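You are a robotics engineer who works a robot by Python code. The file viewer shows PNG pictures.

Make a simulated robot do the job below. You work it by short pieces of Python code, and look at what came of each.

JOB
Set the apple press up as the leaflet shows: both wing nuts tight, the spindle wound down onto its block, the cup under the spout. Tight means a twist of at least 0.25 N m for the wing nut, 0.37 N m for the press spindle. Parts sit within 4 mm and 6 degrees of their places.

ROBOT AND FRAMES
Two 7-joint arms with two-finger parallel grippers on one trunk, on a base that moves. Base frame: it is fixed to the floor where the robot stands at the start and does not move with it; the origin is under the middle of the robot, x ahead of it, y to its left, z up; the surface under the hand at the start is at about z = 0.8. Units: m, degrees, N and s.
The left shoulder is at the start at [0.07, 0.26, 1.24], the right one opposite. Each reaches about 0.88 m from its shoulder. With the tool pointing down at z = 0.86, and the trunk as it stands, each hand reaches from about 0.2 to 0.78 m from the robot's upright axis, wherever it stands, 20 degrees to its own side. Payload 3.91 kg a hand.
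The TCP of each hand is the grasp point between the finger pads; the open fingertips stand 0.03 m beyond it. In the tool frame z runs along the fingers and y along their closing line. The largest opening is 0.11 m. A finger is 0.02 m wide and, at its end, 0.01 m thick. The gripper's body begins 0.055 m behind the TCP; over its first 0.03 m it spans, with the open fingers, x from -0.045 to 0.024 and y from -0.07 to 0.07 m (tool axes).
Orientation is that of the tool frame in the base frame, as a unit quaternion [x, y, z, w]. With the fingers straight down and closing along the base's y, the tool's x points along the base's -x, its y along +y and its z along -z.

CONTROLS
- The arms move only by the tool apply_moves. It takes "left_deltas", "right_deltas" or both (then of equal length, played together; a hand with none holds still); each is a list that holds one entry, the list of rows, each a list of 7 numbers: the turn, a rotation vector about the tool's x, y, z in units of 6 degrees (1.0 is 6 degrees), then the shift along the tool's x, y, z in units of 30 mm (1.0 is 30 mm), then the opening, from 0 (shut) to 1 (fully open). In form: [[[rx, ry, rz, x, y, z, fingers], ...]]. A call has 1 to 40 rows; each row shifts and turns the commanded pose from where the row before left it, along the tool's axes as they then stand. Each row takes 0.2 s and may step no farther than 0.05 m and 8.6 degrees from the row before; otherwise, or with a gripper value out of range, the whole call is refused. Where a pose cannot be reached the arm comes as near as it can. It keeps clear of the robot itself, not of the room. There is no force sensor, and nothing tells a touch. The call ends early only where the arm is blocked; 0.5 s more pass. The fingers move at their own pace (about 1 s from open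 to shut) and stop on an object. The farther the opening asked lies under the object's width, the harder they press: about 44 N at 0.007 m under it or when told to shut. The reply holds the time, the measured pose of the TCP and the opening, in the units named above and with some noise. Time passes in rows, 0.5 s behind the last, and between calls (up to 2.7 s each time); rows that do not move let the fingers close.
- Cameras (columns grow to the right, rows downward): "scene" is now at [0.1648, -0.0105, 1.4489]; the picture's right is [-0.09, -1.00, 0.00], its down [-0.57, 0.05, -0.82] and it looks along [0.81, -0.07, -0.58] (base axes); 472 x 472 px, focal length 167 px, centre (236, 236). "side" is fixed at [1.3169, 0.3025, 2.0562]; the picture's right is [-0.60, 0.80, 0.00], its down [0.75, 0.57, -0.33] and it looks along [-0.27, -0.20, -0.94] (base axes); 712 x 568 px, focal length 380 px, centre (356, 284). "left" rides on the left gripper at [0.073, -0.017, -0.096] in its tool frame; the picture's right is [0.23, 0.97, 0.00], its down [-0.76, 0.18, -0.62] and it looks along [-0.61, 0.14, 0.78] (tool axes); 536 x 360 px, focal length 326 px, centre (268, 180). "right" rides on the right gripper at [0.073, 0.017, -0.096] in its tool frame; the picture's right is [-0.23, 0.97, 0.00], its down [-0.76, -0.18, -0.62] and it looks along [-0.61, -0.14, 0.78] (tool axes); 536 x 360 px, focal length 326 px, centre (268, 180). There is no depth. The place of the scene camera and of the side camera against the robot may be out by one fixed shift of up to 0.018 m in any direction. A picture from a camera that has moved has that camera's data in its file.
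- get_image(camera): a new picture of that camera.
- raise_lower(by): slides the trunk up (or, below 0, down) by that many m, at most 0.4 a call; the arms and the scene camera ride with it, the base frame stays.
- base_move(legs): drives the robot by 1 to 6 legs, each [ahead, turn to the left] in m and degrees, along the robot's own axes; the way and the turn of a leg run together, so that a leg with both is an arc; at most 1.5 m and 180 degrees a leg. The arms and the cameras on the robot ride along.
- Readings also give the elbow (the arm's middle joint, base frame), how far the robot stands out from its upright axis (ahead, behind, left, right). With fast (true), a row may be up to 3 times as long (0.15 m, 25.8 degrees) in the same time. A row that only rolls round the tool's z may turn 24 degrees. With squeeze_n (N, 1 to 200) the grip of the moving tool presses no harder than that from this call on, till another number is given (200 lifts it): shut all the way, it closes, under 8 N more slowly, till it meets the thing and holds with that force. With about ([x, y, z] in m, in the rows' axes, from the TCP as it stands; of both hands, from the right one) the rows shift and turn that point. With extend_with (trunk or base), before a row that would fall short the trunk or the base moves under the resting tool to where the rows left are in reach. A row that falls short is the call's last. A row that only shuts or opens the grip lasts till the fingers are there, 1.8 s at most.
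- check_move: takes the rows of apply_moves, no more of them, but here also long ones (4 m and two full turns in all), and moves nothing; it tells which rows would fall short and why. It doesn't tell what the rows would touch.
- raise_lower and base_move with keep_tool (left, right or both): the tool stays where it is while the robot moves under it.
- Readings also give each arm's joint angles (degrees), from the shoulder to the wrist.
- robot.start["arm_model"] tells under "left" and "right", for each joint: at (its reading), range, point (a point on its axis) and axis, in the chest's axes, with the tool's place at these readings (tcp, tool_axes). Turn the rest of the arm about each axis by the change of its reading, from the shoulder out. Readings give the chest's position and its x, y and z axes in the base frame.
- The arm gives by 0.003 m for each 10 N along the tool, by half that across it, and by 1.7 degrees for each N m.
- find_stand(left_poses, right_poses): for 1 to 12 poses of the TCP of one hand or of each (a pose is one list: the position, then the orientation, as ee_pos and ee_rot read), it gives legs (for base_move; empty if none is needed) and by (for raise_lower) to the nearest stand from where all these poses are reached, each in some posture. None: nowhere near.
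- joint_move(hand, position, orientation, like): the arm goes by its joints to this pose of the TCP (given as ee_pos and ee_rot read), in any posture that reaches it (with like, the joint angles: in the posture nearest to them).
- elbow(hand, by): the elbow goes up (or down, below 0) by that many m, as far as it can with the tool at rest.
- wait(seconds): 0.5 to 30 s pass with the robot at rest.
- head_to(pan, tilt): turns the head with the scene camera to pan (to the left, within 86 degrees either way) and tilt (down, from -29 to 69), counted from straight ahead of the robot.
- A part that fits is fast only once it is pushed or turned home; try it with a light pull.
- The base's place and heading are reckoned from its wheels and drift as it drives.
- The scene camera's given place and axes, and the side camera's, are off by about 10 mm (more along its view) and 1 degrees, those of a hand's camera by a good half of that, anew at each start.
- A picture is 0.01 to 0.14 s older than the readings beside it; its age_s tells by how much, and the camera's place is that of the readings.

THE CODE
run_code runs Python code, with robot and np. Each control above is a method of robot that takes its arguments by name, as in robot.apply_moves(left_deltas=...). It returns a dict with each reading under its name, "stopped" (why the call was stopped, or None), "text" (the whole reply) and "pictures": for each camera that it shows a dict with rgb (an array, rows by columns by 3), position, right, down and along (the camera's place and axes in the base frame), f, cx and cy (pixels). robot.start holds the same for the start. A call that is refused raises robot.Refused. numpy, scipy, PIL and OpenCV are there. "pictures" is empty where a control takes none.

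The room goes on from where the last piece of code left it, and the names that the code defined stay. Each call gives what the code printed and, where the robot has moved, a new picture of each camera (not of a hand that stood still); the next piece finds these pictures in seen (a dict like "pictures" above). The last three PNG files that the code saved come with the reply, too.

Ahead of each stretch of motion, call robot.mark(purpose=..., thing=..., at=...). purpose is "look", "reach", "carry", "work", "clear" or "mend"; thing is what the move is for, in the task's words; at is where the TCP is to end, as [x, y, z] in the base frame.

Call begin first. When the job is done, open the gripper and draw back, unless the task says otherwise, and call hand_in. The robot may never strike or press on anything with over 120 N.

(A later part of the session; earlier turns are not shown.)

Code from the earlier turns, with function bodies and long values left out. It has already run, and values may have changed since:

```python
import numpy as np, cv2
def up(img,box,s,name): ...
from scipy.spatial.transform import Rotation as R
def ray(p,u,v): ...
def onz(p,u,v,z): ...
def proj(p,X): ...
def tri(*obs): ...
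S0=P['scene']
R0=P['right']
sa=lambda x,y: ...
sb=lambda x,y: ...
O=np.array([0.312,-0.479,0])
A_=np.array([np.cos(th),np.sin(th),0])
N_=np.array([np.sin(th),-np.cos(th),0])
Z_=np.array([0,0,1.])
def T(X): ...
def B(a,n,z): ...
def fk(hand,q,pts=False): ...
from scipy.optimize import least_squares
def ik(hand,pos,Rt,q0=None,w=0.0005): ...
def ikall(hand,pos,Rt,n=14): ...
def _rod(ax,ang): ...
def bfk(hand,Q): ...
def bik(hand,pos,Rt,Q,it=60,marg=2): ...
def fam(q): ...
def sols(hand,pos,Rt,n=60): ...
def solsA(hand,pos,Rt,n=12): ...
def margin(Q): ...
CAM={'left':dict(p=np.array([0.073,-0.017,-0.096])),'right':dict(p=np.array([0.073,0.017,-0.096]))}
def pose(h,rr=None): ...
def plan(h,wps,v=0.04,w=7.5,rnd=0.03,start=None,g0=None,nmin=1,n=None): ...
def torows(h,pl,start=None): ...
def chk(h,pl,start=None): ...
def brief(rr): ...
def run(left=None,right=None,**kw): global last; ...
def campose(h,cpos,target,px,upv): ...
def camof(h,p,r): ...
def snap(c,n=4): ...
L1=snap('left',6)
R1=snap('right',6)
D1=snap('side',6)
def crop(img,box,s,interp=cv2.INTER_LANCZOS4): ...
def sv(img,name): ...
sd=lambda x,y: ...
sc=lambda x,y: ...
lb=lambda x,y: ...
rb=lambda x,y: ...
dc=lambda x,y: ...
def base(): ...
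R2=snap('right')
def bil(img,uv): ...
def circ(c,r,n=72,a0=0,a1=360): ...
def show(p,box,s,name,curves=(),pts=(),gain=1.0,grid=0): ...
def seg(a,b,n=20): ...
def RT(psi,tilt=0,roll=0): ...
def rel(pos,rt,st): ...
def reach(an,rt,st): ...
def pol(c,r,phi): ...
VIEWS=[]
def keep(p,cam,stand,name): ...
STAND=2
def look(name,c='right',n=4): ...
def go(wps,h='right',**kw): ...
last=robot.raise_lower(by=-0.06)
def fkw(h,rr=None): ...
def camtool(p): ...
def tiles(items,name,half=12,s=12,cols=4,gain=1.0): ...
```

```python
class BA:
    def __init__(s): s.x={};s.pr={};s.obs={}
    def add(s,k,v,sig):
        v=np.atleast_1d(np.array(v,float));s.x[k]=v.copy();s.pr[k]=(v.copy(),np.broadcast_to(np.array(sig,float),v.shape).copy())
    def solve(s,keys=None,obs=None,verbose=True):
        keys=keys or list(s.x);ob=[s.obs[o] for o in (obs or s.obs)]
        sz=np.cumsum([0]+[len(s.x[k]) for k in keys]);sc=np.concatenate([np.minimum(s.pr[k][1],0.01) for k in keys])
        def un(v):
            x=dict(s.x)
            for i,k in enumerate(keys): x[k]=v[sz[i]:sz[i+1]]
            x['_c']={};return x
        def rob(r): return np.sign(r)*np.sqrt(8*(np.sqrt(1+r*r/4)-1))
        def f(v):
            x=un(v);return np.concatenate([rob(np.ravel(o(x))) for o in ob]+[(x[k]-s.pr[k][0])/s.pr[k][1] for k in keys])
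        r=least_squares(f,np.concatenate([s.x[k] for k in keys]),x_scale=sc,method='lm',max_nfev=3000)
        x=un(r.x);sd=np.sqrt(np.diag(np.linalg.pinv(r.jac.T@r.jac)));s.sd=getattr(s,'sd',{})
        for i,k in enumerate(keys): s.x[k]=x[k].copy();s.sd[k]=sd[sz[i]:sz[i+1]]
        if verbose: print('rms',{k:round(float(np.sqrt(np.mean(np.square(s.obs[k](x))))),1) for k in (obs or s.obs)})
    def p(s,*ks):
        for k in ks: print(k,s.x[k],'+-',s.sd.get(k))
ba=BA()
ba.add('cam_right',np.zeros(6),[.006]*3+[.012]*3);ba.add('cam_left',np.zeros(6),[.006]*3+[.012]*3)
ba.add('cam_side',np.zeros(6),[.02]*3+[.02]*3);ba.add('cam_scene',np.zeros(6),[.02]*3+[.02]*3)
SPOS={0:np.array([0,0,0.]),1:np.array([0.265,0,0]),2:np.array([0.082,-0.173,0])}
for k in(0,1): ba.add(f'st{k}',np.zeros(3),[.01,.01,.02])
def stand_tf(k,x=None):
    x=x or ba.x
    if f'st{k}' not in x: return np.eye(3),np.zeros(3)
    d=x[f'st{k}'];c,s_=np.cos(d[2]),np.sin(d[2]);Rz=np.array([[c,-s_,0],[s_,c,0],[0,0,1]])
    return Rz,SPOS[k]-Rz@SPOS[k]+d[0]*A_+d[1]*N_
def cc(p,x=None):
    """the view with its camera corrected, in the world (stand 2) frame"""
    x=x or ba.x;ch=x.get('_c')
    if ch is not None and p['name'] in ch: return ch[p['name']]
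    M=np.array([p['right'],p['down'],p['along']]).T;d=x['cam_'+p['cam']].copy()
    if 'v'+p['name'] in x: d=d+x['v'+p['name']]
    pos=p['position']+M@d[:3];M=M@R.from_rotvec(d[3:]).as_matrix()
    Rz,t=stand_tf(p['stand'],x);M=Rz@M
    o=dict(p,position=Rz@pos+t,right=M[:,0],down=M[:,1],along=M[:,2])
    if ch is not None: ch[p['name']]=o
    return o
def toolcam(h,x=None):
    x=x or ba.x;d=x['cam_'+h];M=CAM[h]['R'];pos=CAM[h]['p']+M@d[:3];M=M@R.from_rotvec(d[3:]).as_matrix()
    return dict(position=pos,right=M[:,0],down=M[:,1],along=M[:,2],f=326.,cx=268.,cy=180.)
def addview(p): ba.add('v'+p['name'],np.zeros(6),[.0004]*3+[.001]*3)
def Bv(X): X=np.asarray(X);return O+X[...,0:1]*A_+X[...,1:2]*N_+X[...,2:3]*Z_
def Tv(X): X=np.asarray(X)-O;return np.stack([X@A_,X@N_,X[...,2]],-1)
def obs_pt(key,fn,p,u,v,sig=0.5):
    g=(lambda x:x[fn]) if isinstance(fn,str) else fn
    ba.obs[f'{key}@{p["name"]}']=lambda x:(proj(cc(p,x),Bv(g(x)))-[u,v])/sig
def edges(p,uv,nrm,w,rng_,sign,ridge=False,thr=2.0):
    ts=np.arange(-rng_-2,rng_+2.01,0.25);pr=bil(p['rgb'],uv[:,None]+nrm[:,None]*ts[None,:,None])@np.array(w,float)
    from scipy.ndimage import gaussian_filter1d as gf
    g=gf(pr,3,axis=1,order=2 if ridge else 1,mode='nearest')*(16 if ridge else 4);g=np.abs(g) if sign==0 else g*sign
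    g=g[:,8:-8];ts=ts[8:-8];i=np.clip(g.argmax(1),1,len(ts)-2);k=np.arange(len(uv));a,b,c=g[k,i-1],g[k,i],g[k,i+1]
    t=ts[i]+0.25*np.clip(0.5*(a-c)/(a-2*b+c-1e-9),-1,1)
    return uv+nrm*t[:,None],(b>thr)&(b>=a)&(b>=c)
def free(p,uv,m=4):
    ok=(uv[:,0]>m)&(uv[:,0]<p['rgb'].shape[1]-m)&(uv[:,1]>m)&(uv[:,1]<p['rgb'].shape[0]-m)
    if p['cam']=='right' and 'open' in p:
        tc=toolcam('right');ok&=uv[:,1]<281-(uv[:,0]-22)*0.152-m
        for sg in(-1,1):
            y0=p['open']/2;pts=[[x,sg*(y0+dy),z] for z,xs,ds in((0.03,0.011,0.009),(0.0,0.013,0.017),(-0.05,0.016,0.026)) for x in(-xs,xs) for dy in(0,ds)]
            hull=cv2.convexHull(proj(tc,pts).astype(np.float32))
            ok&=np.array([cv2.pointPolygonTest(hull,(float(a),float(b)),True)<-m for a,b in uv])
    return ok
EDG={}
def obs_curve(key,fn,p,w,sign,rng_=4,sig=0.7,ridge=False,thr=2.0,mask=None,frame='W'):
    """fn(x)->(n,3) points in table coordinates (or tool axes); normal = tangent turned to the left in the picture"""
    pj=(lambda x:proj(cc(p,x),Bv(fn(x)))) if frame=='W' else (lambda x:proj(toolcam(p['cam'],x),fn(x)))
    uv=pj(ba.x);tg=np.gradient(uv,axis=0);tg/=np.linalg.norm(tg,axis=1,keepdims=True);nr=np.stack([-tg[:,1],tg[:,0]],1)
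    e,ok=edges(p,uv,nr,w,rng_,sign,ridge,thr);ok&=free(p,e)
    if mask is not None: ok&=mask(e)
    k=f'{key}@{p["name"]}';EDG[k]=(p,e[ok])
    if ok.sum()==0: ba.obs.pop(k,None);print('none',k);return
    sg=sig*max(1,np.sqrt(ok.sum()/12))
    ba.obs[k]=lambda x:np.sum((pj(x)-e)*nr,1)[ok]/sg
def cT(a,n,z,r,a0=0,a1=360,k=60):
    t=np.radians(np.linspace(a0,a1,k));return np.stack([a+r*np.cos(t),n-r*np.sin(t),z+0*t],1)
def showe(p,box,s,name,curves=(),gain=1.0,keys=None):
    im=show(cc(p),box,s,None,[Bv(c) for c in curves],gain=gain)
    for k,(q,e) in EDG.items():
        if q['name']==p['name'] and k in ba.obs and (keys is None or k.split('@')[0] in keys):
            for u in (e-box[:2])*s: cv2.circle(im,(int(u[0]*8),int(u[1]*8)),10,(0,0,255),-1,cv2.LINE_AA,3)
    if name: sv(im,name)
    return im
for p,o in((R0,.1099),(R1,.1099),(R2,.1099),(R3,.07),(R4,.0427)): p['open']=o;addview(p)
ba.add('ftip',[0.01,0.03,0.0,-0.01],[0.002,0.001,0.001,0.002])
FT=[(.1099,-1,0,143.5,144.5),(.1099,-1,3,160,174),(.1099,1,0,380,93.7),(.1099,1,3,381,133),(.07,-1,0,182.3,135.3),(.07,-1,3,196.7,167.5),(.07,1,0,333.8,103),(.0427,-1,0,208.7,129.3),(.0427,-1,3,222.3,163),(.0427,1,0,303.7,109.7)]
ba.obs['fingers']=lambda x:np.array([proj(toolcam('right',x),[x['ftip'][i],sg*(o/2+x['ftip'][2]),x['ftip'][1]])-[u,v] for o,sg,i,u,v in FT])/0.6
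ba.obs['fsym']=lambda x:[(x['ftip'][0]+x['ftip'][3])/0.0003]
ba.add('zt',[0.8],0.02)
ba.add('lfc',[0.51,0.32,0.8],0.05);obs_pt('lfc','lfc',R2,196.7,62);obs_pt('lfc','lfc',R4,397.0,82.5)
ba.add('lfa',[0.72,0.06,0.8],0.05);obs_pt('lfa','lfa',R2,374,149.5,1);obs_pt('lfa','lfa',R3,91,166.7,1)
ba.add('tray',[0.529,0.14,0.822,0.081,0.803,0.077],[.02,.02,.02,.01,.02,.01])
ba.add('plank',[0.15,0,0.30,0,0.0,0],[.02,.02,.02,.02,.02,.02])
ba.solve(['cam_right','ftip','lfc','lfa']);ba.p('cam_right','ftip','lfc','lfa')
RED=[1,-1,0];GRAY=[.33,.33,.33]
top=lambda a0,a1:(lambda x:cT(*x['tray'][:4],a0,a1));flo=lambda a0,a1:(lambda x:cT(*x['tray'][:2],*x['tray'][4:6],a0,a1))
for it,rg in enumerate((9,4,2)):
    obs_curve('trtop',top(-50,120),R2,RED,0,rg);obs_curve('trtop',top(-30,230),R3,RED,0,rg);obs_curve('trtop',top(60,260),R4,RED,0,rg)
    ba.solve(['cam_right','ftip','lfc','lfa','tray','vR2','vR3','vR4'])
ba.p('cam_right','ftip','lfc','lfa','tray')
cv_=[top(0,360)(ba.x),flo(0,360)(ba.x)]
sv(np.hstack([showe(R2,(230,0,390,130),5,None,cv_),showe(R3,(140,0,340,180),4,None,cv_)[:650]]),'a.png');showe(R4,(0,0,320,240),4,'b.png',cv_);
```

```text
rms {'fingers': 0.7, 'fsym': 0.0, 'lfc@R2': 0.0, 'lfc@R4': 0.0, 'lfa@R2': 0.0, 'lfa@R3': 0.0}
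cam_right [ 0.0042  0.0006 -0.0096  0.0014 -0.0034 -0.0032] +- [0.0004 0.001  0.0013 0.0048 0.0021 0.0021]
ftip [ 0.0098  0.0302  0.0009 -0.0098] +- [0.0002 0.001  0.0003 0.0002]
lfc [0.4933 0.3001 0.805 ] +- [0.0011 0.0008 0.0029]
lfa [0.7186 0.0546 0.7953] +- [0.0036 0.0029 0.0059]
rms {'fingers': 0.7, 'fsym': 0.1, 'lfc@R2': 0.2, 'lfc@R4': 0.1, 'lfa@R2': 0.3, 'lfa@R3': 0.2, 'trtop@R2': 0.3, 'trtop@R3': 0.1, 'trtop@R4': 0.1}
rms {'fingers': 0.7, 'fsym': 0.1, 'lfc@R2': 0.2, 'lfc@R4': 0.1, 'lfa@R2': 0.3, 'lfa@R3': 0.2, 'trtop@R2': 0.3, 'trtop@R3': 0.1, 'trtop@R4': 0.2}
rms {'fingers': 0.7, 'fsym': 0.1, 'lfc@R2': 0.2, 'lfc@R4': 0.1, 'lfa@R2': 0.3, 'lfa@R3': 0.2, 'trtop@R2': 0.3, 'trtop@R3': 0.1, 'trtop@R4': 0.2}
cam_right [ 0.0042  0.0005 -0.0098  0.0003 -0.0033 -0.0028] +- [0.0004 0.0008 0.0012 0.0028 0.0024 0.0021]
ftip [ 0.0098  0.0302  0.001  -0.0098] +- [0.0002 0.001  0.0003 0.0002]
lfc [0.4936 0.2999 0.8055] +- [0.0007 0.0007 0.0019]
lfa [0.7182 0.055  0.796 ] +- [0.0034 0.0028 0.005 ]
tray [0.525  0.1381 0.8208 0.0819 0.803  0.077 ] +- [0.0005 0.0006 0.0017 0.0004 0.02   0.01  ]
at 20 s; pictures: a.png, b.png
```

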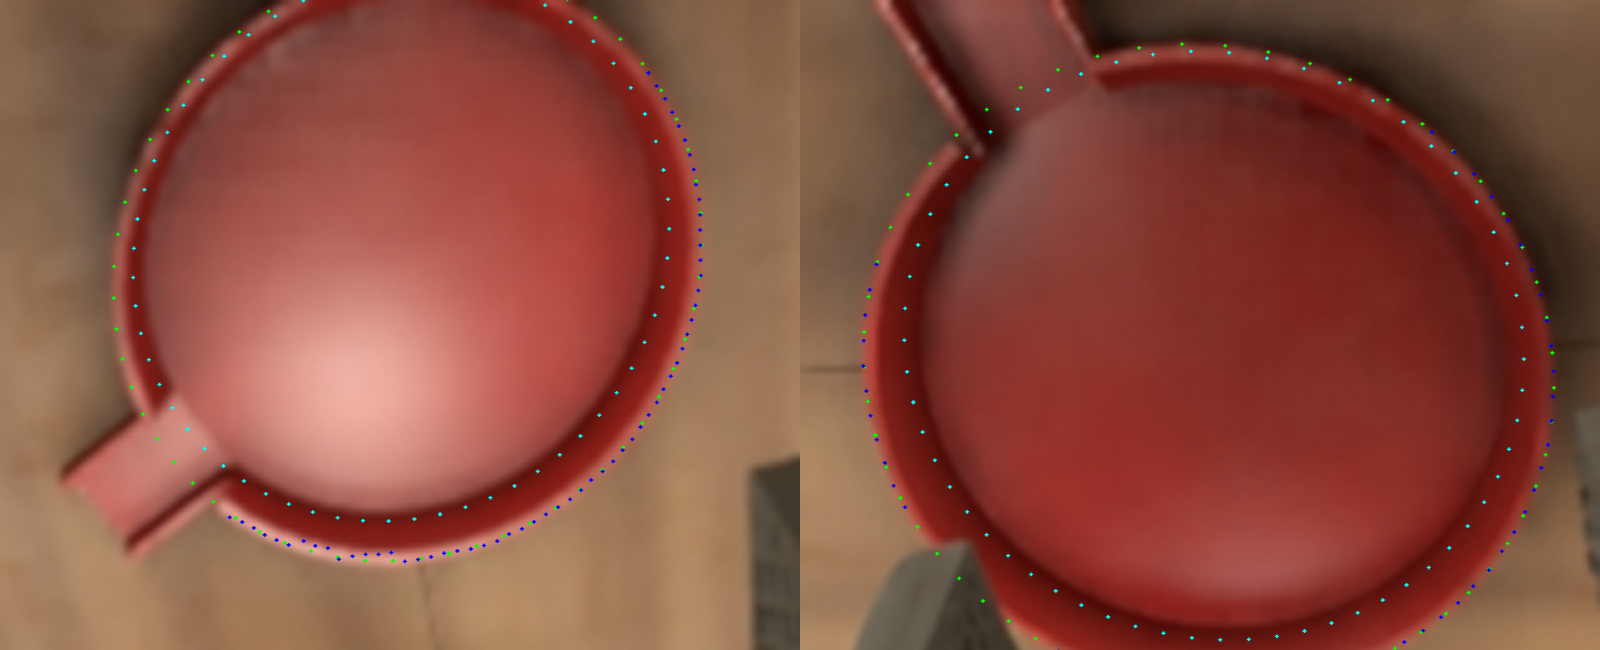

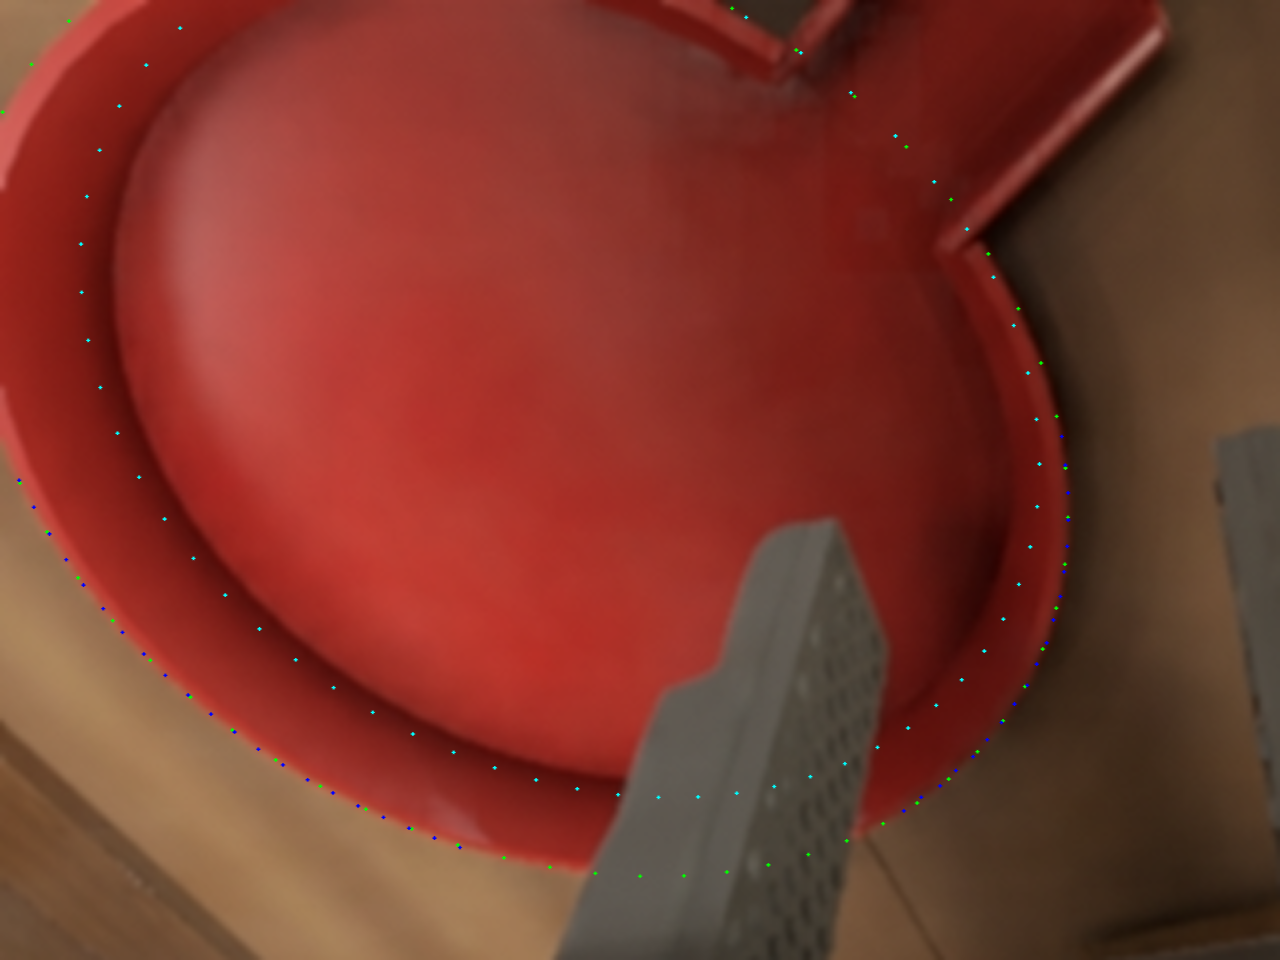

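```python
ba.x['tray'][5]=0.072
for rg in(4,2):
    obs_curve('trflo',flo(-40,110),R2,[1,0,0],0,rg);obs_curve('trflo',flo(-10,140),R3,[1,0,0],0,rg);obs_curve('trflo',flo(20,170),R4,[1,0,0],0,rg)
    ba.solve(['tray'],verbose=False)
def pl_(i,a0,a1): return lambda x:seg([a0,x['plank'][2*i]+x['plank'][2*i+1]*(a0-0.5),x['zt'][0]],[a1,x['plank'][2*i]+x['plank'][2*i+1]*(a1-0.5),x['zt'][0]],30)
for p,uv in((R3,(100,93)),(R3,(400,84)),(R2,(318,135)),(R4,(228,228)),(R4,(390,100)),(R2,(185,30)),(R3,(250,200)),(R2,(411,50))): print(p['name'],T(onz(cc(p),*uv,0.8)))
tiles([(L1,40,85),(L1,10,60),(R4,245,62)],'c.png',half=40,s=6,cols=3,gain=1.3)
ba.p('tray')
cv_=[top(0,360)(ba.x),flo(0,360)(ba.x)]
showe(R4,(0,0,320,240),4,'b.png',cv_);
```

```text
R3 [0.67   0.1481 0.8   ]
R3 [0.3701 0.1431 0.8   ]
R2 [0.6626 0.1472 0.8   ]
R4 [0.4015 0.144  0.8   ]
R4 [0.4799 0.2957 0.8   ]
R2 [0.4496 0.3008 0.8   ]
R3 [ 0.531  -0.0037  0.8   ]
R2 [ 0.5551 -0.0047  0.8   ]
tray [0.5251 0.1383 0.8209 0.0819 0.8027 0.0725] +- [0.0002 0.0002 0.0004 0.0002 0.0006 0.0004]
at 20 s; pictures: c.png, b.png
```

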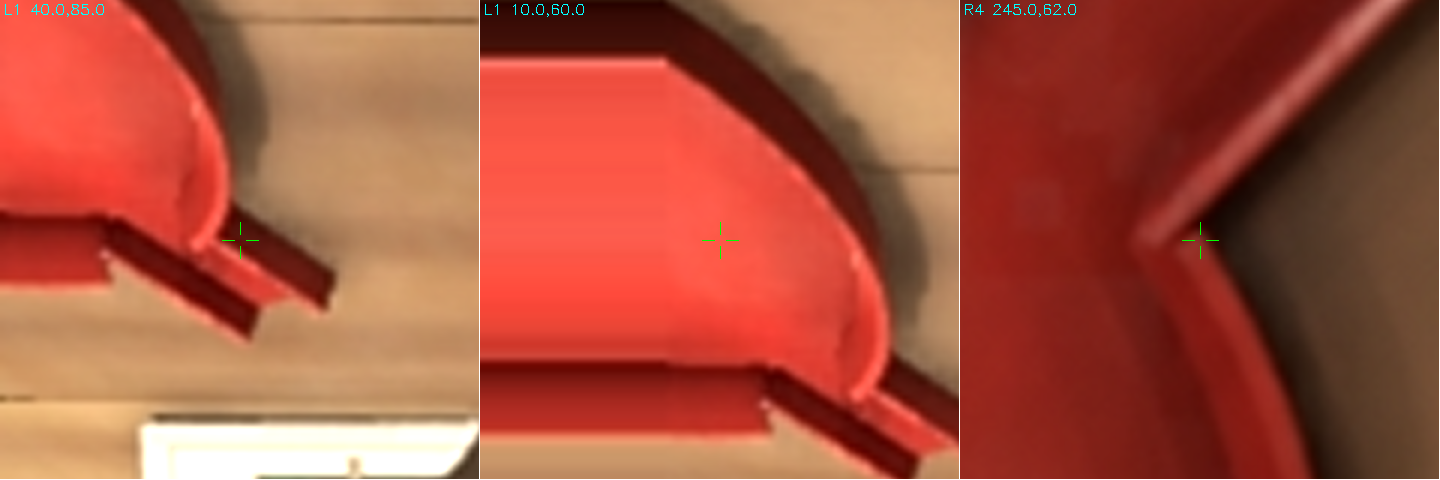

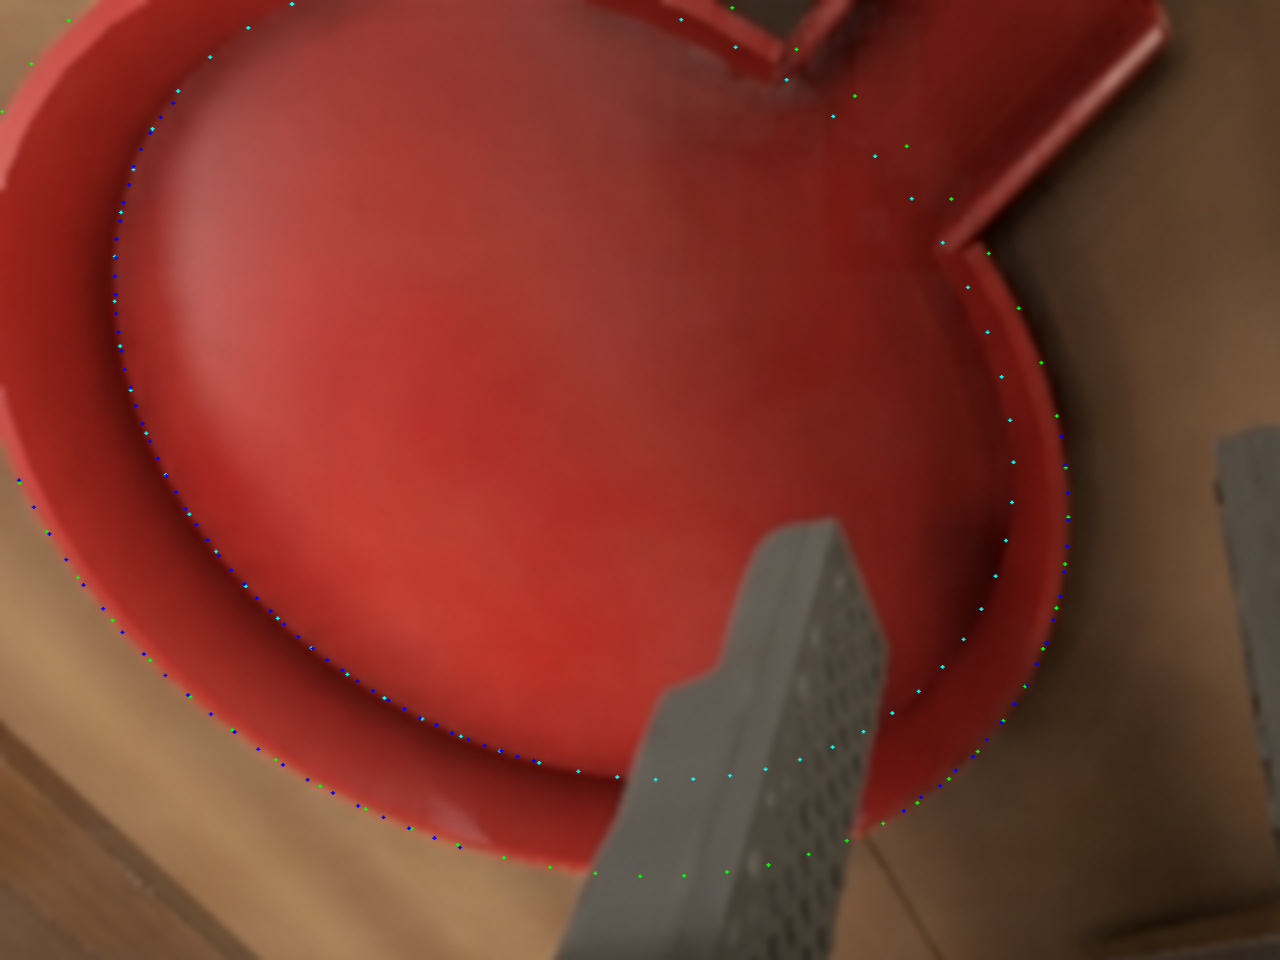

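```python
ba.x['plank'][:]=[0.1453,0.0167,0.298,0.0167,-0.005,0.0167]
for rg in(3,2):
    for key,f,p in(('pk0',pl_(0,0.62,0.69),R3),('pk0b',pl_(0,0.25,0.42),R3),('pk0',pl_(0,0.63,0.70),R2),('pk0',pl_(0,0.385,0.415),R4),('pk1',pl_(1,0.40,0.55),R4),('pk1',pl_(1,0.42,0.48),R2)):
        obs_curve(key,f,p,GRAY,1,rg,ridge=True,thr=0.6)
    ba.solve(['cam_right','ftip','lfc','lfa','tray','vR2','vR3','vR4','zt','plank'])
ba.p('cam_right','tray','zt','plank')
c=ba.x['tray']
for p,uv,z in((R2,(242.5,96),0.813),(R2,(256.7,111.8),0.813),(R4,(292,8),0.813),(R4,(236.5,62.5),0.813),(R4,(195,18),0.813),(R3,(186,38),.813),(R3,(215,22),.813)):
    d=T(onz(cc(p),*uv,z))[:2]-c[:2];print(p['name'],np.hypot(*d).round(4),np.degrees(np.arctan2(-d[1],d[0])).round(1))
st=(0.11,-0.367,-0.9,1.18)
def trayhand(cen,z0,phi):
    rt=RT(phi-90,0,-20);tip=B(*pol(cen,0.0752,phi),z0+0.0085)
    return tip-rt.apply([0,0,0.03]),rt
p_,rt=trayhand(c,0.8,-96);print(T(p_),Tv(O+rt.apply([0,0,1])),reach(T(p_),rt,st))
for ar in(0.11,0.0):
  for cz in (1.18,1.26):
    for z0 in(0.86,0.90):
        p_,rt=trayhand((0.25,0.262),z0,60);print(ar,cz,z0,T(p_),reach(T(p_),rt,(ar,-0.367,-0.9,cz)))
```

```text
rms {'fingers': 0.7, 'fsym': 0.1, 'lfc@R2': 0.2, 'lfc@R4': 0.1, 'lfa@R2': 0.2, 'lfa@R3': 0.1, 'trtop@R2': 0.4, 'trtop@R3': 0.1, 'trtop@R4': 0.2, 'trflo@R2': 0.2, 'trflo@R3': 0.2, 'trflo@R4': 0.1, 'pk0@R3': 0.1, 'pk0b@R3': 0.1, 'pk0@R2': 0.2, 'pk0@R4': 0.1, 'pk1@R4': 0.1, 'pk1@R2': 0.1}
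rms {'fingers': 0.7, 'fsym': 0.1, 'lfc@R2': 0.1, 'lfc@R4': 0.1, 'lfa@R2': 0.2, 'lfa@R3': 0.1, 'trtop@R2': 0.4, 'trtop@R3': 0.1, 'trtop@R4': 0.2, 'trflo@R2': 0.2, 'trflo@R3': 0.2, 'trflo@R4': 0.1, 'pk0@R3': 0.1, 'pk0b@R3': 0.1, 'pk0@R2': 0.2, 'pk0@R4': 0.1, 'pk1@R4': 0.1, 'pk1@R2': 0.1}
cam_right [ 0.0041  0.0007 -0.0099  0.0014 -0.0025 -0.003 ] +- [0.0004 0.0007 0.0012 0.0024 0.0021 0.002 ]
tray [0.525  0.138  0.8204 0.0821 0.802  0.0727] +- [0.0004 0.0005 0.0016 0.0003 0.0017 0.0005]
zt [0.7991] +- [0.0021]
plank [0.1447 0.0108 0.2964 0.0125 0.     0.    ] +- [0.0007 0.0028 0.0006 0.0041 0.02   0.02  ]
R2 0.1154 -73.9
R2 0.1156 -56.9
R4 0.1167 -74.0
R4 0.0753 -78.2
R4 0.0763 -54.3
R3 0.0756 -54.5
R3 0.0749 -77.1
[0.5182 0.2026 0.8367] [-0.0358  0.3401 -0.9397] (7, [-59.0, 139.0, 2.0, 107.0, -38.0, -4.0, -34.0])
0.11 1.18 0.86 [0.2825 0.2058 0.8967] (23, [68.0, 120.0, -90.0, 121.0, -57.0, 16.0, 122.0])
0.11 1.18 0.9 [0.2825 0.2058 0.9367] (20, [47.0, 124.0, -78.0, 124.0, -45.0, 22.0, 126.0])
0.11 1.26 0.86 [0.2825 0.2058 0.8967] (28, [45.0, 111.0, -97.0, 116.0, -29.0, 12.0, 121.0])
0.11 1.26 0.9 [0.2825 0.2058 0.9367] (25, [69.0, 117.0, -99.0, 119.0, -51.0, 13.0, 120.0])
0.0 1.18 0.86 [0.2825 0.2058 0.8967] (30, [29.0, 108.0, -58.0, 114.0, -45.0, 19.0, 134.0])
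0.0 1.18 0.9 [0.2825 0.2058 0.9367] (29, [37.0, 110.0, -56.0, 115.0, -54.0, 22.0, 135.0])
0.0 1.26 0.86 [0.2825 0.2058 0.8967] (36, [34.0, 100.0, -72.0, 108.0, -40.0, 12.0, 129.0])
0.0 1.26 0.9 [0.2825 0.2058 0.9367] (32, [30.0, 104.0, -64.0, 112.0, -42.0, 15.0, 132.0])
at 20 s; pictures: none, as the robot has not moved
```

```python
def trayhand(cen,z0,phi,lean=20):
    rt=RT(phi-90,0,lean);tip=B(*pol(cen,0.0752,phi),z0+0.0075)
    return tip-rt.apply([0,0,0.03]),rt
p_,rt=trayhand(c,0.799,-94);print(T(p_),Tv(O+rt.apply([0,0,1])),reach(T(p_),rt,st))
for ar,cz in((0.11,1.18),(0.11,1.24),(0.11,1.30),(0.0,1.18),(-0.05,1.18)):
    for z0 in(0.86,0.885):
        p_,rt=trayhand((0.25,0.262),z0,61.5);print(ar,cz,z0,T(p_),reach(T(p_),rt,(ar,-0.367,-0.9,cz)))
```

```text
[0.519  0.2233 0.8347] [ 0.0239 -0.3412 -0.9397] (10, [-56.0, 123.0, -6.0, 86.0, -12.0, 38.0, -54.0])
0.11 1.18 0.86 [0.2908 0.1869 0.8957] (3, [-43.0, 143.0, -39.0, 141.0, -14.0, -22.0, 161.0])
0.11 1.18 0.885 [0.2908 0.1869 0.9207] None
0.11 1.24 0.86 [0.2908 0.1869 0.8957] (8, [-57.0, 139.0, -31.0, 136.0, -13.0, -28.0, 164.0])
0.11 1.24 0.885 [0.2908 0.1869 0.9207] (6, [-51.0, 140.0, -34.0, 138.0, -14.0, -26.0, 163.0])
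0.11 1.3 0.86 [0.2908 0.1869 0.8957] (4, [-62.0, 108.0, 3.0, 129.0, -55.0, -32.0, 164.0])
0.11 1.3 0.885 [0.2908 0.1869 0.9207] (7, [-52.0, 100.0, 5.0, 132.0, -69.0, -30.0, 165.0])
0.0 1.18 0.86 [0.2908 0.1869 0.8957] (4, [-44.0, 113.0, 18.0, 127.0, -77.0, -7.0, 168.0])
0.0 1.18 0.885 [0.2908 0.1869 0.9207] (4, [-37.0, 114.0, 15.0, 128.0, -78.0, -4.0, 168.0])
-0.05 1.18 0.86 [0.2908 0.1869 0.8957] (7, [-52.0, 118.0, 27.0, 118.0, -76.0, -3.0, 165.0])
-0.05 1.18 0.885 [0.2908 0.1869 0.9207] (7, [-46.0, 119.0, 23.0, 119.0, -76.0, -0.0, 165.0])
at 20 s; pictures: none, as the robot has not moved
```

```python
def chkposes(ps,h='right',g=0.3):
    rows=torows(h,[(np.array(p),r,g) for p,r in ps]);return robot.check_move(**{h+'_deltas':[rows]})['text']
ph0=-65.5-27
for da,dz in((0,0),(0,0.06),(0,0.1),(0.1,0),(0.1,0.06),(0.16,0.06)):
    off=A_*da-Z_*dz
    ps=[trayhand(c,0.799,ph0),trayhand(c,0.83,ph0)]
    for s_ in np.linspace(0,1,6)[1:]:
        p_,rt=trayhand((c[0]+(0.27-c[0])*s_,c[1]+(0.13-c[1])*s_),0.89,ph0-204.5*s_);ps.append((p_+off*s_,rt))
    for z0 in(0.885,0.86):
        p_,rt=trayhand((0.25,0.262),z0,63);ps.append((p_+off,rt))
    print(da,dz,chkposes(ps)[:330])
```

```text
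0 0 right hand would fall short: row 5, 6, 7, 8, 9 (row 5: joint 4 at its end (1 is at the shoulder); short by 0.067 m and 39.0 degrees; another posture of the arm reaches the last pose; with extend_with the robot looks for a place from which the rows are in reach)
0 0.06 right hand would fall short: row 5, 6, 7, 8, 9 (row 5: joint 4 at its end (1 is at the shoulder); short by 0.062 m and 36.0 degrees; another posture of the arm reaches the last pose; with extend_with the robot looks for a place from which the rows are in reach)
0 0.1 right hand would fall short: row 5, 6, 7, 8 (row 5: joint 4 at its end (1 is at the shoulder); short by 0.059 m and 33.0 degrees; another posture of the arm reaches the last pose; with extend_with the robot looks for a place from which the rows are in reach)
0.1 0 right hand would fall short: row 5, 6, 7, 8 (row 5: joint 4 at its end (1 is at the shoulder); short by 0.049 m and 33.0 degrees; another posture of the arm reaches the last pose; with extend_with the robot looks for a place from which the rows are in reach)
0.1 0.06 right hand would fall short: row 5, 6, 7, 8 (row 5: joint 4 at its end (1 is at the shoulder); short by 0.044 m and 29.0 degrees; another posture of the arm reaches the last pose; with extend_with the robot looks for a place from which the rows are in reach)
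0.16 0.06 right hand would fall short: row 5, 6, 7, 8 (row 5: joint 4 at its end (1 is at the shoulder); short by 0.032 m and 21.0 degrees; another posture of the arm reaches the last pose; with extend_with the robot looks for a place from which the rows are in reach)
at 20 s; pictures: scene, side
```

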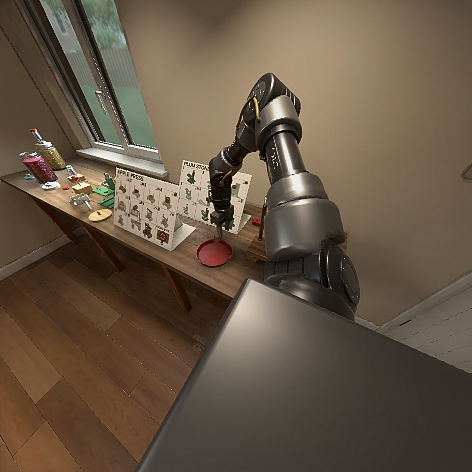

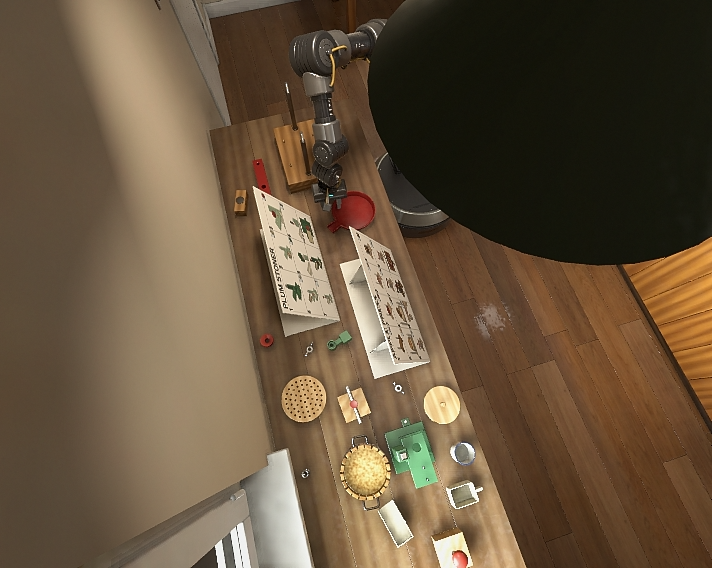

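```python
def trayhand(cen,z0,phi,lean=20):
    rt=RT(phi+90,0,-lean);tip=B(*pol(cen,0.0752,phi),z0+0.0075)
    return tip-rt.apply([0,0,0.03]),rt
ph0=-65.5-26;ph1=64
WAY=[((0.50,0.135),-75),((0.45,0.125),-35),((0.39,0.125),5),((0.33,0.145),30),((0.28,0.19),48),((0.255,0.235),60),((0.25,0.262),ph1)]
for dz in(0,0.06,0.09,0.12):
    off=-Z_*dz;pg=trayhand(c,0.799,ph0)
    ps=[(pose('right')[0],RT(90)),(pg[0]+Z_*0.04,pg[1]),pg]
    for cen,ph in [(c,ph0)]+WAY:
        p_,rt=trayhand(cen,0.885,ph);ps.append((p_+off,rt))
    p_,rt=trayhand((0.25,0.262),0.86,ph1);ps.append((p_+off,rt))
    print(dz,chkposes(ps)[:300])
print(Tv(O+pg[1].apply([0,0,1])))
tc=toolcam('right')
for cen,ph in WAY:
    p_,rt=trayhand(cen,0.885,ph);cp=T(p_+rt.apply(tc['position']));print(cen,ph,cp,np.hypot(cp[0]-0.358,cp[1]-0.262).round(3),reach(T(p_),rt,(0.11,-0.367,-0.9,1.27)))
# press geometry from the earlier views
ba.add('press',[0.25,0.262,0.0,0.86],[.03,.03,.05,.02]);ba.add('pdim',[0.1075,0.133,0.084,0.057,0.01,0.215],[.005,.005,.005,.005,.005,.01])
def PP(x,u,v,w=0):
    a,n,t,z=x['press'];u,v,w=np.broadcast_arrays(u,v,w);return np.stack([a+u*np.cos(t)-v*np.sin(t),n+u*np.sin(t)+v*np.cos(t),z+w],-1)
tiles([(R0,291.4,135.5),(R0,367.5,165.5),(R0,256.3,197.5),(R0,325.5,220.7),(R0,242.5,90),(R0,201.8,188.7),(R1,439.5,18.5),(R1,240,60.7),(R1,300.5,71.8),(R1,284.5,132),(R1,341.3,154.6),(R0,249.2,227.6)],'a.png')
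```

```text
0 right hand would fall short: row 10 (row 10: joint 2, 4 at its end (1 is at the shoulder); short by 0.035 m and 8.0 degrees; another posture of the arm reaches the last pose; with extend_with the robot looks for a place from which the rows are in reach)
0.06 every row is in reach
0.09 every row is in reach
0.12 right hand would fall short: row 6, 7 (row 6: joint 1 at its end (1 is at the shoulder); short by 0.043 m and 40.0 degrees; another posture of the arm reaches the last pose; with extend_with the robot looks for a place from which the rows are in reach)
[ 0.009  -0.3419 -0.9397]
(0.5, 0.135) -75 [0.451  0.2519 1.0262] 0.094 (7, [83.0, 70.0, -102.0, 71.0, -77.0, 23.0, 74.0])
(0.45, 0.125) -35 [0.4876 0.246  1.0262] 0.131 None
(0.39, 0.125) 5 [0.4966 0.1936 1.0262] 0.155 (4, [-62.0, 141.0, 6.0, 107.0, -37.0, 21.0, 45.0])
(0.33, 0.145) 30 [0.4556 0.1621 1.0262] 0.14 (5, [-61.0, 136.0, 10.0, 125.0, -47.0, -0.0, 30.0])
(0.28, 0.19) 48 [0.4047 0.1675 1.0262] 0.105 (7, [-59.0, 132.0, 1.0, 136.0, -46.0, -18.0, 15.0])
(0.255, 0.235) 60 [0.3723 0.187  1.0262] 0.076 (6, [-56.0, 133.0, -17.0, 138.0, -31.0, -29.0, -6.0])
(0.25, 0.262) 64 [0.3636 0.206  1.0262] 0.056 (8, [-52.0, 130.0, -25.0, 136.0, -27.0, -30.0, -17.0])
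at 20 s; pictures: scene, side, a.png
```

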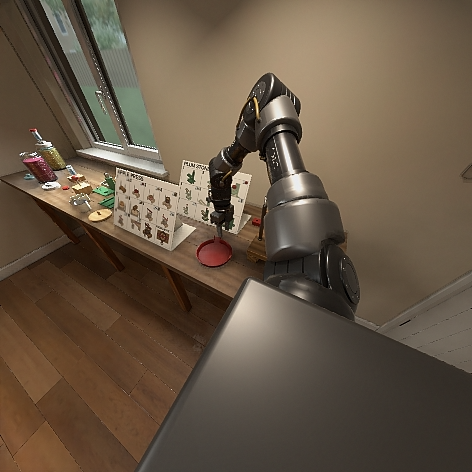

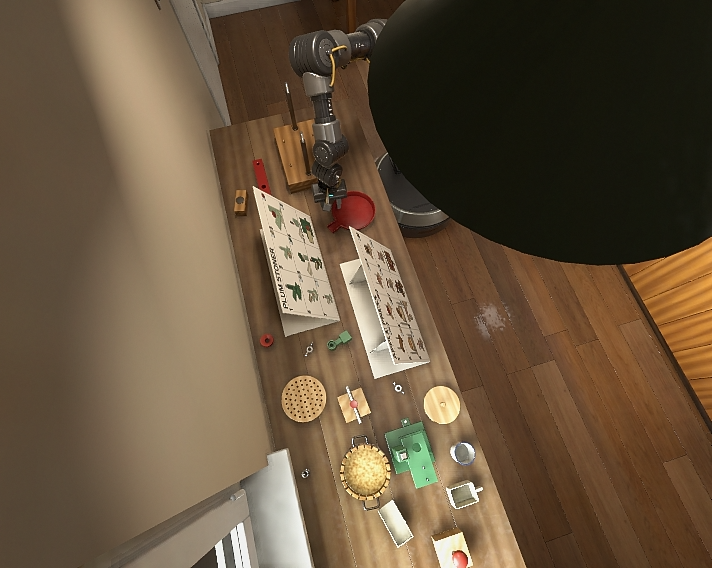

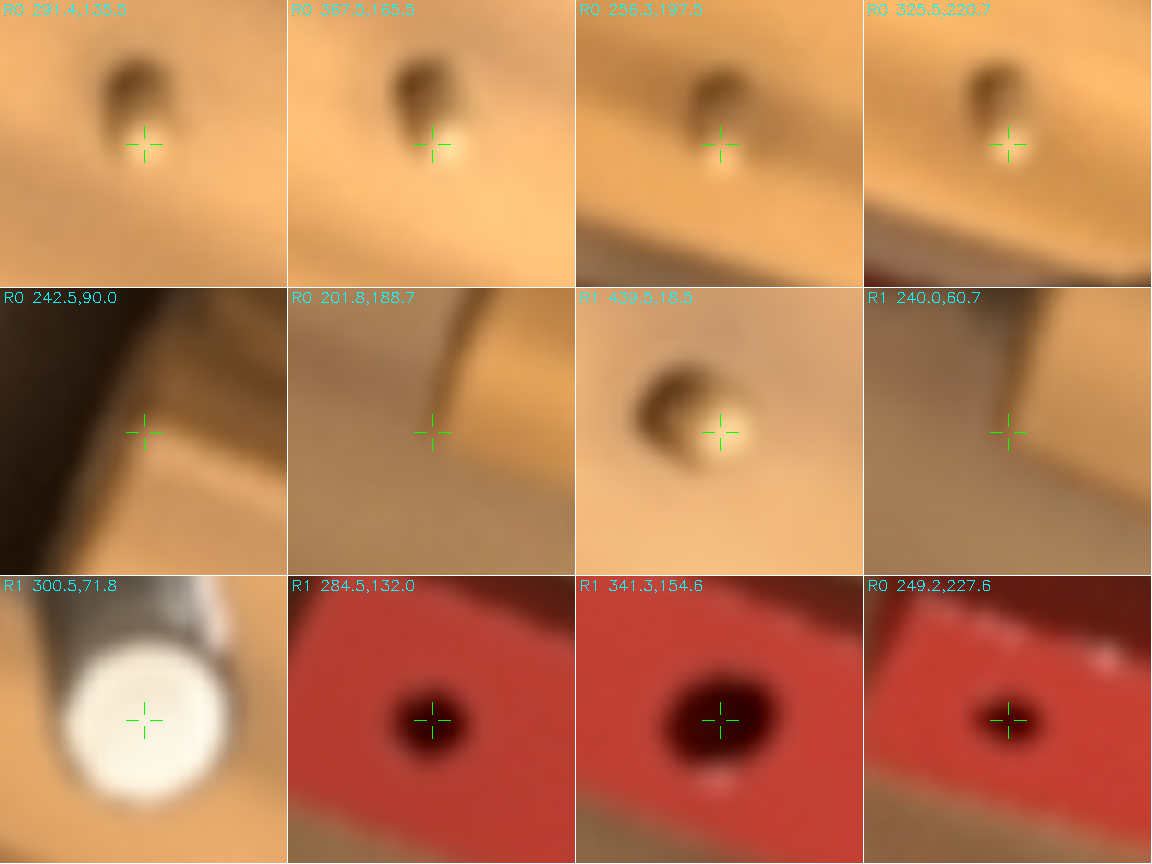

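```python
pin=lambda su,sv_:(lambda x:PP(x,su*x['pdim'][3],sv_*x['pdim'][3],x['pdim'][4]))
cor=lambda su,sv_:(lambda x:PP(x,su*x['pdim'][1],sv_*x['pdim'][2],0))
rodtop=lambda su:(lambda x:PP(x,su*x['pdim'][0],0,x['pdim'][5]))
obs_pt('pin--',pin(-1,-1),R0,291.5,135.4);obs_pt('pin+-',pin(1,-1),R0,368,165.3);obs_pt('pin-+',pin(-1,1),R0,256.3,197.6);obs_pt('pin++',pin(1,1),R0,325.5,220.6)
obs_pt('c--',cor(-1,-1),R0,242.5,89.5);obs_pt('c-+',cor(-1,1),R0,201.8,188.7);obs_pt('pin+-',pin(1,-1),R1,439.5,18.5);obs_pt('c-+',cor(-1,1),R1,240,60.9)
obs_pt('c+-',cor(1,-1),R1,502.5,22.4);obs_pt('c+-',cor(1,-1),R3,420.2,77.8);obs_pt('rt-',rodtop(-1),R1,300.5,71.9)
ba.add('beam',[0.33,0.44,0,0.82],[.03,.03,.05,.02])
def BM(x,u,v=0,w=0):
    a,n,t,z=x['beam'];u,v,w=np.broadcast_arrays(u,v,w);return np.stack([a+u*np.cos(t)-v*np.sin(t),n+u*np.sin(t)+v*np.cos(t),z+w],-1)
bh=lambda s:(lambda x:BM(x,s*x['pdim'][0]))
obs_pt('bh-',bh(-1),R1,284.3,132.2);obs_pt('bh0',bh(0),R1,341.3,154.8);obs_pt('bh+',bh(1),R1,393.2,174.9);obs_pt('bh-',bh(-1),R0,249.2,227.6);obs_pt('bh+',bh(1),R2,85.1,51.4)
obs_pt('rb-',lambda x:PP(x,-x['pdim'][0],0,0.003),R0,238,152.3,1);obs_pt('rb+',lambda x:PP(x,x['pdim'][0],0,0.003),R0,374.3,200.7,1);obs_pt('rb+',lambda x:PP(x,x['pdim'][0],0,0.003),R1,437,78.5,1)
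for k,f,(x_,y_) in(('c-+',cor(-1,1),(321,352)),('c+-',cor(1,-1),(676,620)),('c--',cor(-1,-1),(571,292)),('c++',cor(1,1),(413,692)),('rt-',rodtop(-1),(398,82)),('rt+',rodtop(1),(487,374)),('bh-',bh(-1),(227,560)),('bh0',bh(0),(263,698)),('lfc','lfc',(541,878))):
    obs_pt(k,f,D1,220+x_/6,70+y_/6,0.6)
ba.solve();ba.p('cam_right','cam_side','st0','st1','press','pdim','beam','tray','zt')
c=ba.x['tray']
robot.mark(purpose='reach',thing='juice tray',at=list(trayhand(c,0.799,ph0)[0]))
pg,rg_=trayhand(c,ba.x['zt'][0],ph0)
if go([(B(0.521,0.222,0.895),RT(90),0.3),(pg-rg_.apply([0,0,0.035]),rg_,0.25)],w=8.3,rnd=0):
    look('R5');R5['open']=last['right_opening'];showe(R5,(0,0,536,360),3,'a.png',[top(0,360)(ba.x),flo(0,360)(ba.x)])
    print('read',T(pose('right')[0]),'fk',T(fkw('right')[0]),'cam',T(camtool(R5)[0]))
```

```text
rms {'fingers': 0.7, 'fsym': 0.2, 'lfc@R2': 0.1, 'lfc@R4': 0.0, 'lfa@R2': 0.2, 'lfa@R3': 0.1, 'trtop@R2': 0.4, 'trtop@R3': 0.1, 'trtop@R4': 0.2, 'trflo@R2': 0.2, 'trflo@R3': 0.2, 'trflo@R4': 0.1, 'pk0@R3': 0.1, 'pk0b@R3': 0.1, 'pk0@R2': 0.2, 'pk0@R4': 0.1, 'pk1@R4': 0.1, 'pk1@R2': 0.1, 'pin--@R0': 0.1, 'pin+-@R0': 0.4, 'pin-+@R0': 0.6, 'pin++@R0': 0.5, 'c--@R0': 0.2, 'c-+@R0': 0.3, 'pin+-@R1': 0.2, 'c-+@R1': 0.4, 'c+-@R1': 0.1, 'c+-@R3': 0.2, 'rt-@R1': 0.3, 'bh-@R1': 0.2, 'bh0@R1': 0.1, 'bh+@R1': 0.5, 'bh-@R0': 0.6, 'bh+@R2': 0.3, 'rb-@R0': 0.3, 'rb+@R0': 0.8, 'rb+@R1': 0.5, 'c-+@D1': 0.1, 'c+-@D1': 0.7, 'c--@D1': 0.5, 'c++@D1': 0.8, 'rt-@D1': 0.9, 'rt+@D1': 0.2, 'bh-@D1': 0.7, 'bh0@D1': 0.1, 'lfc@D1': 0.2}
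cam_right [ 0.0042  0.0003 -0.0104 -0.0011 -0.0033 -0.0032] +- [0.0003 0.0007 0.0011 0.0019 0.0019 0.0019]
cam_side [ 0.0016 -0.005  -0.0064 -0.0001  0.0017  0.0064] +- [0.0095 0.0093 0.0096 0.0066 0.0063 0.0059]
st0 [ 0.0035  0.0047 -0.0035] +- [0.0051 0.002  0.0053]
st1 [ 0.0035  0.0025 -0.0051] +- [0.0039 0.0014 0.0047]
press [0.2499 0.2588 0.0106 0.8704] +- [0.0015 0.001  0.0055 0.0022]
pdim [0.1067 0.1325 0.0827 0.0566 0.0118 0.2149] +- [0.0008 0.0007 0.0006 0.0004 0.0008 0.0021]
beam [0.3298 0.4353 0.015  0.8266] +- [0.0011 0.0014 0.0062 0.0027]
tray [0.5251 0.1382 0.8211 0.082  0.8028 0.0727] +- [0.0004 0.0005 0.0015 0.0003 0.0015 0.0004]
zt [0.8001] +- [0.002]
right 23 rows; err mm [-0.7 -0.7 -1.6] deg [ 0.5  -0.01 -0.24]
t 25.5 stopped None base [0.0819, -0.1727, 52.7] chest 1.1795
  left T [ 0.6334 -0.6902  1.0859] [-0.041, 0.974, 0.068, 0.21] open 0.1099 q [-33.9, 129.8, 37.8, 119.2, -46.8, 13.2, 108.2]
  right T [0.5216 0.2354 0.8671] [-0.431, 0.885, 0.16, -0.074] open 0.0278 q [-57.3, 111.0, 23.5, 80.8, -51.3, 36.2, 102.8]
read [0.5216 0.2354 0.8671] fk [0.5228 0.2362 0.8681] cam [0.5242 0.2369 0.8669]
at 25 s; pictures: scene, right, side, a.png
```

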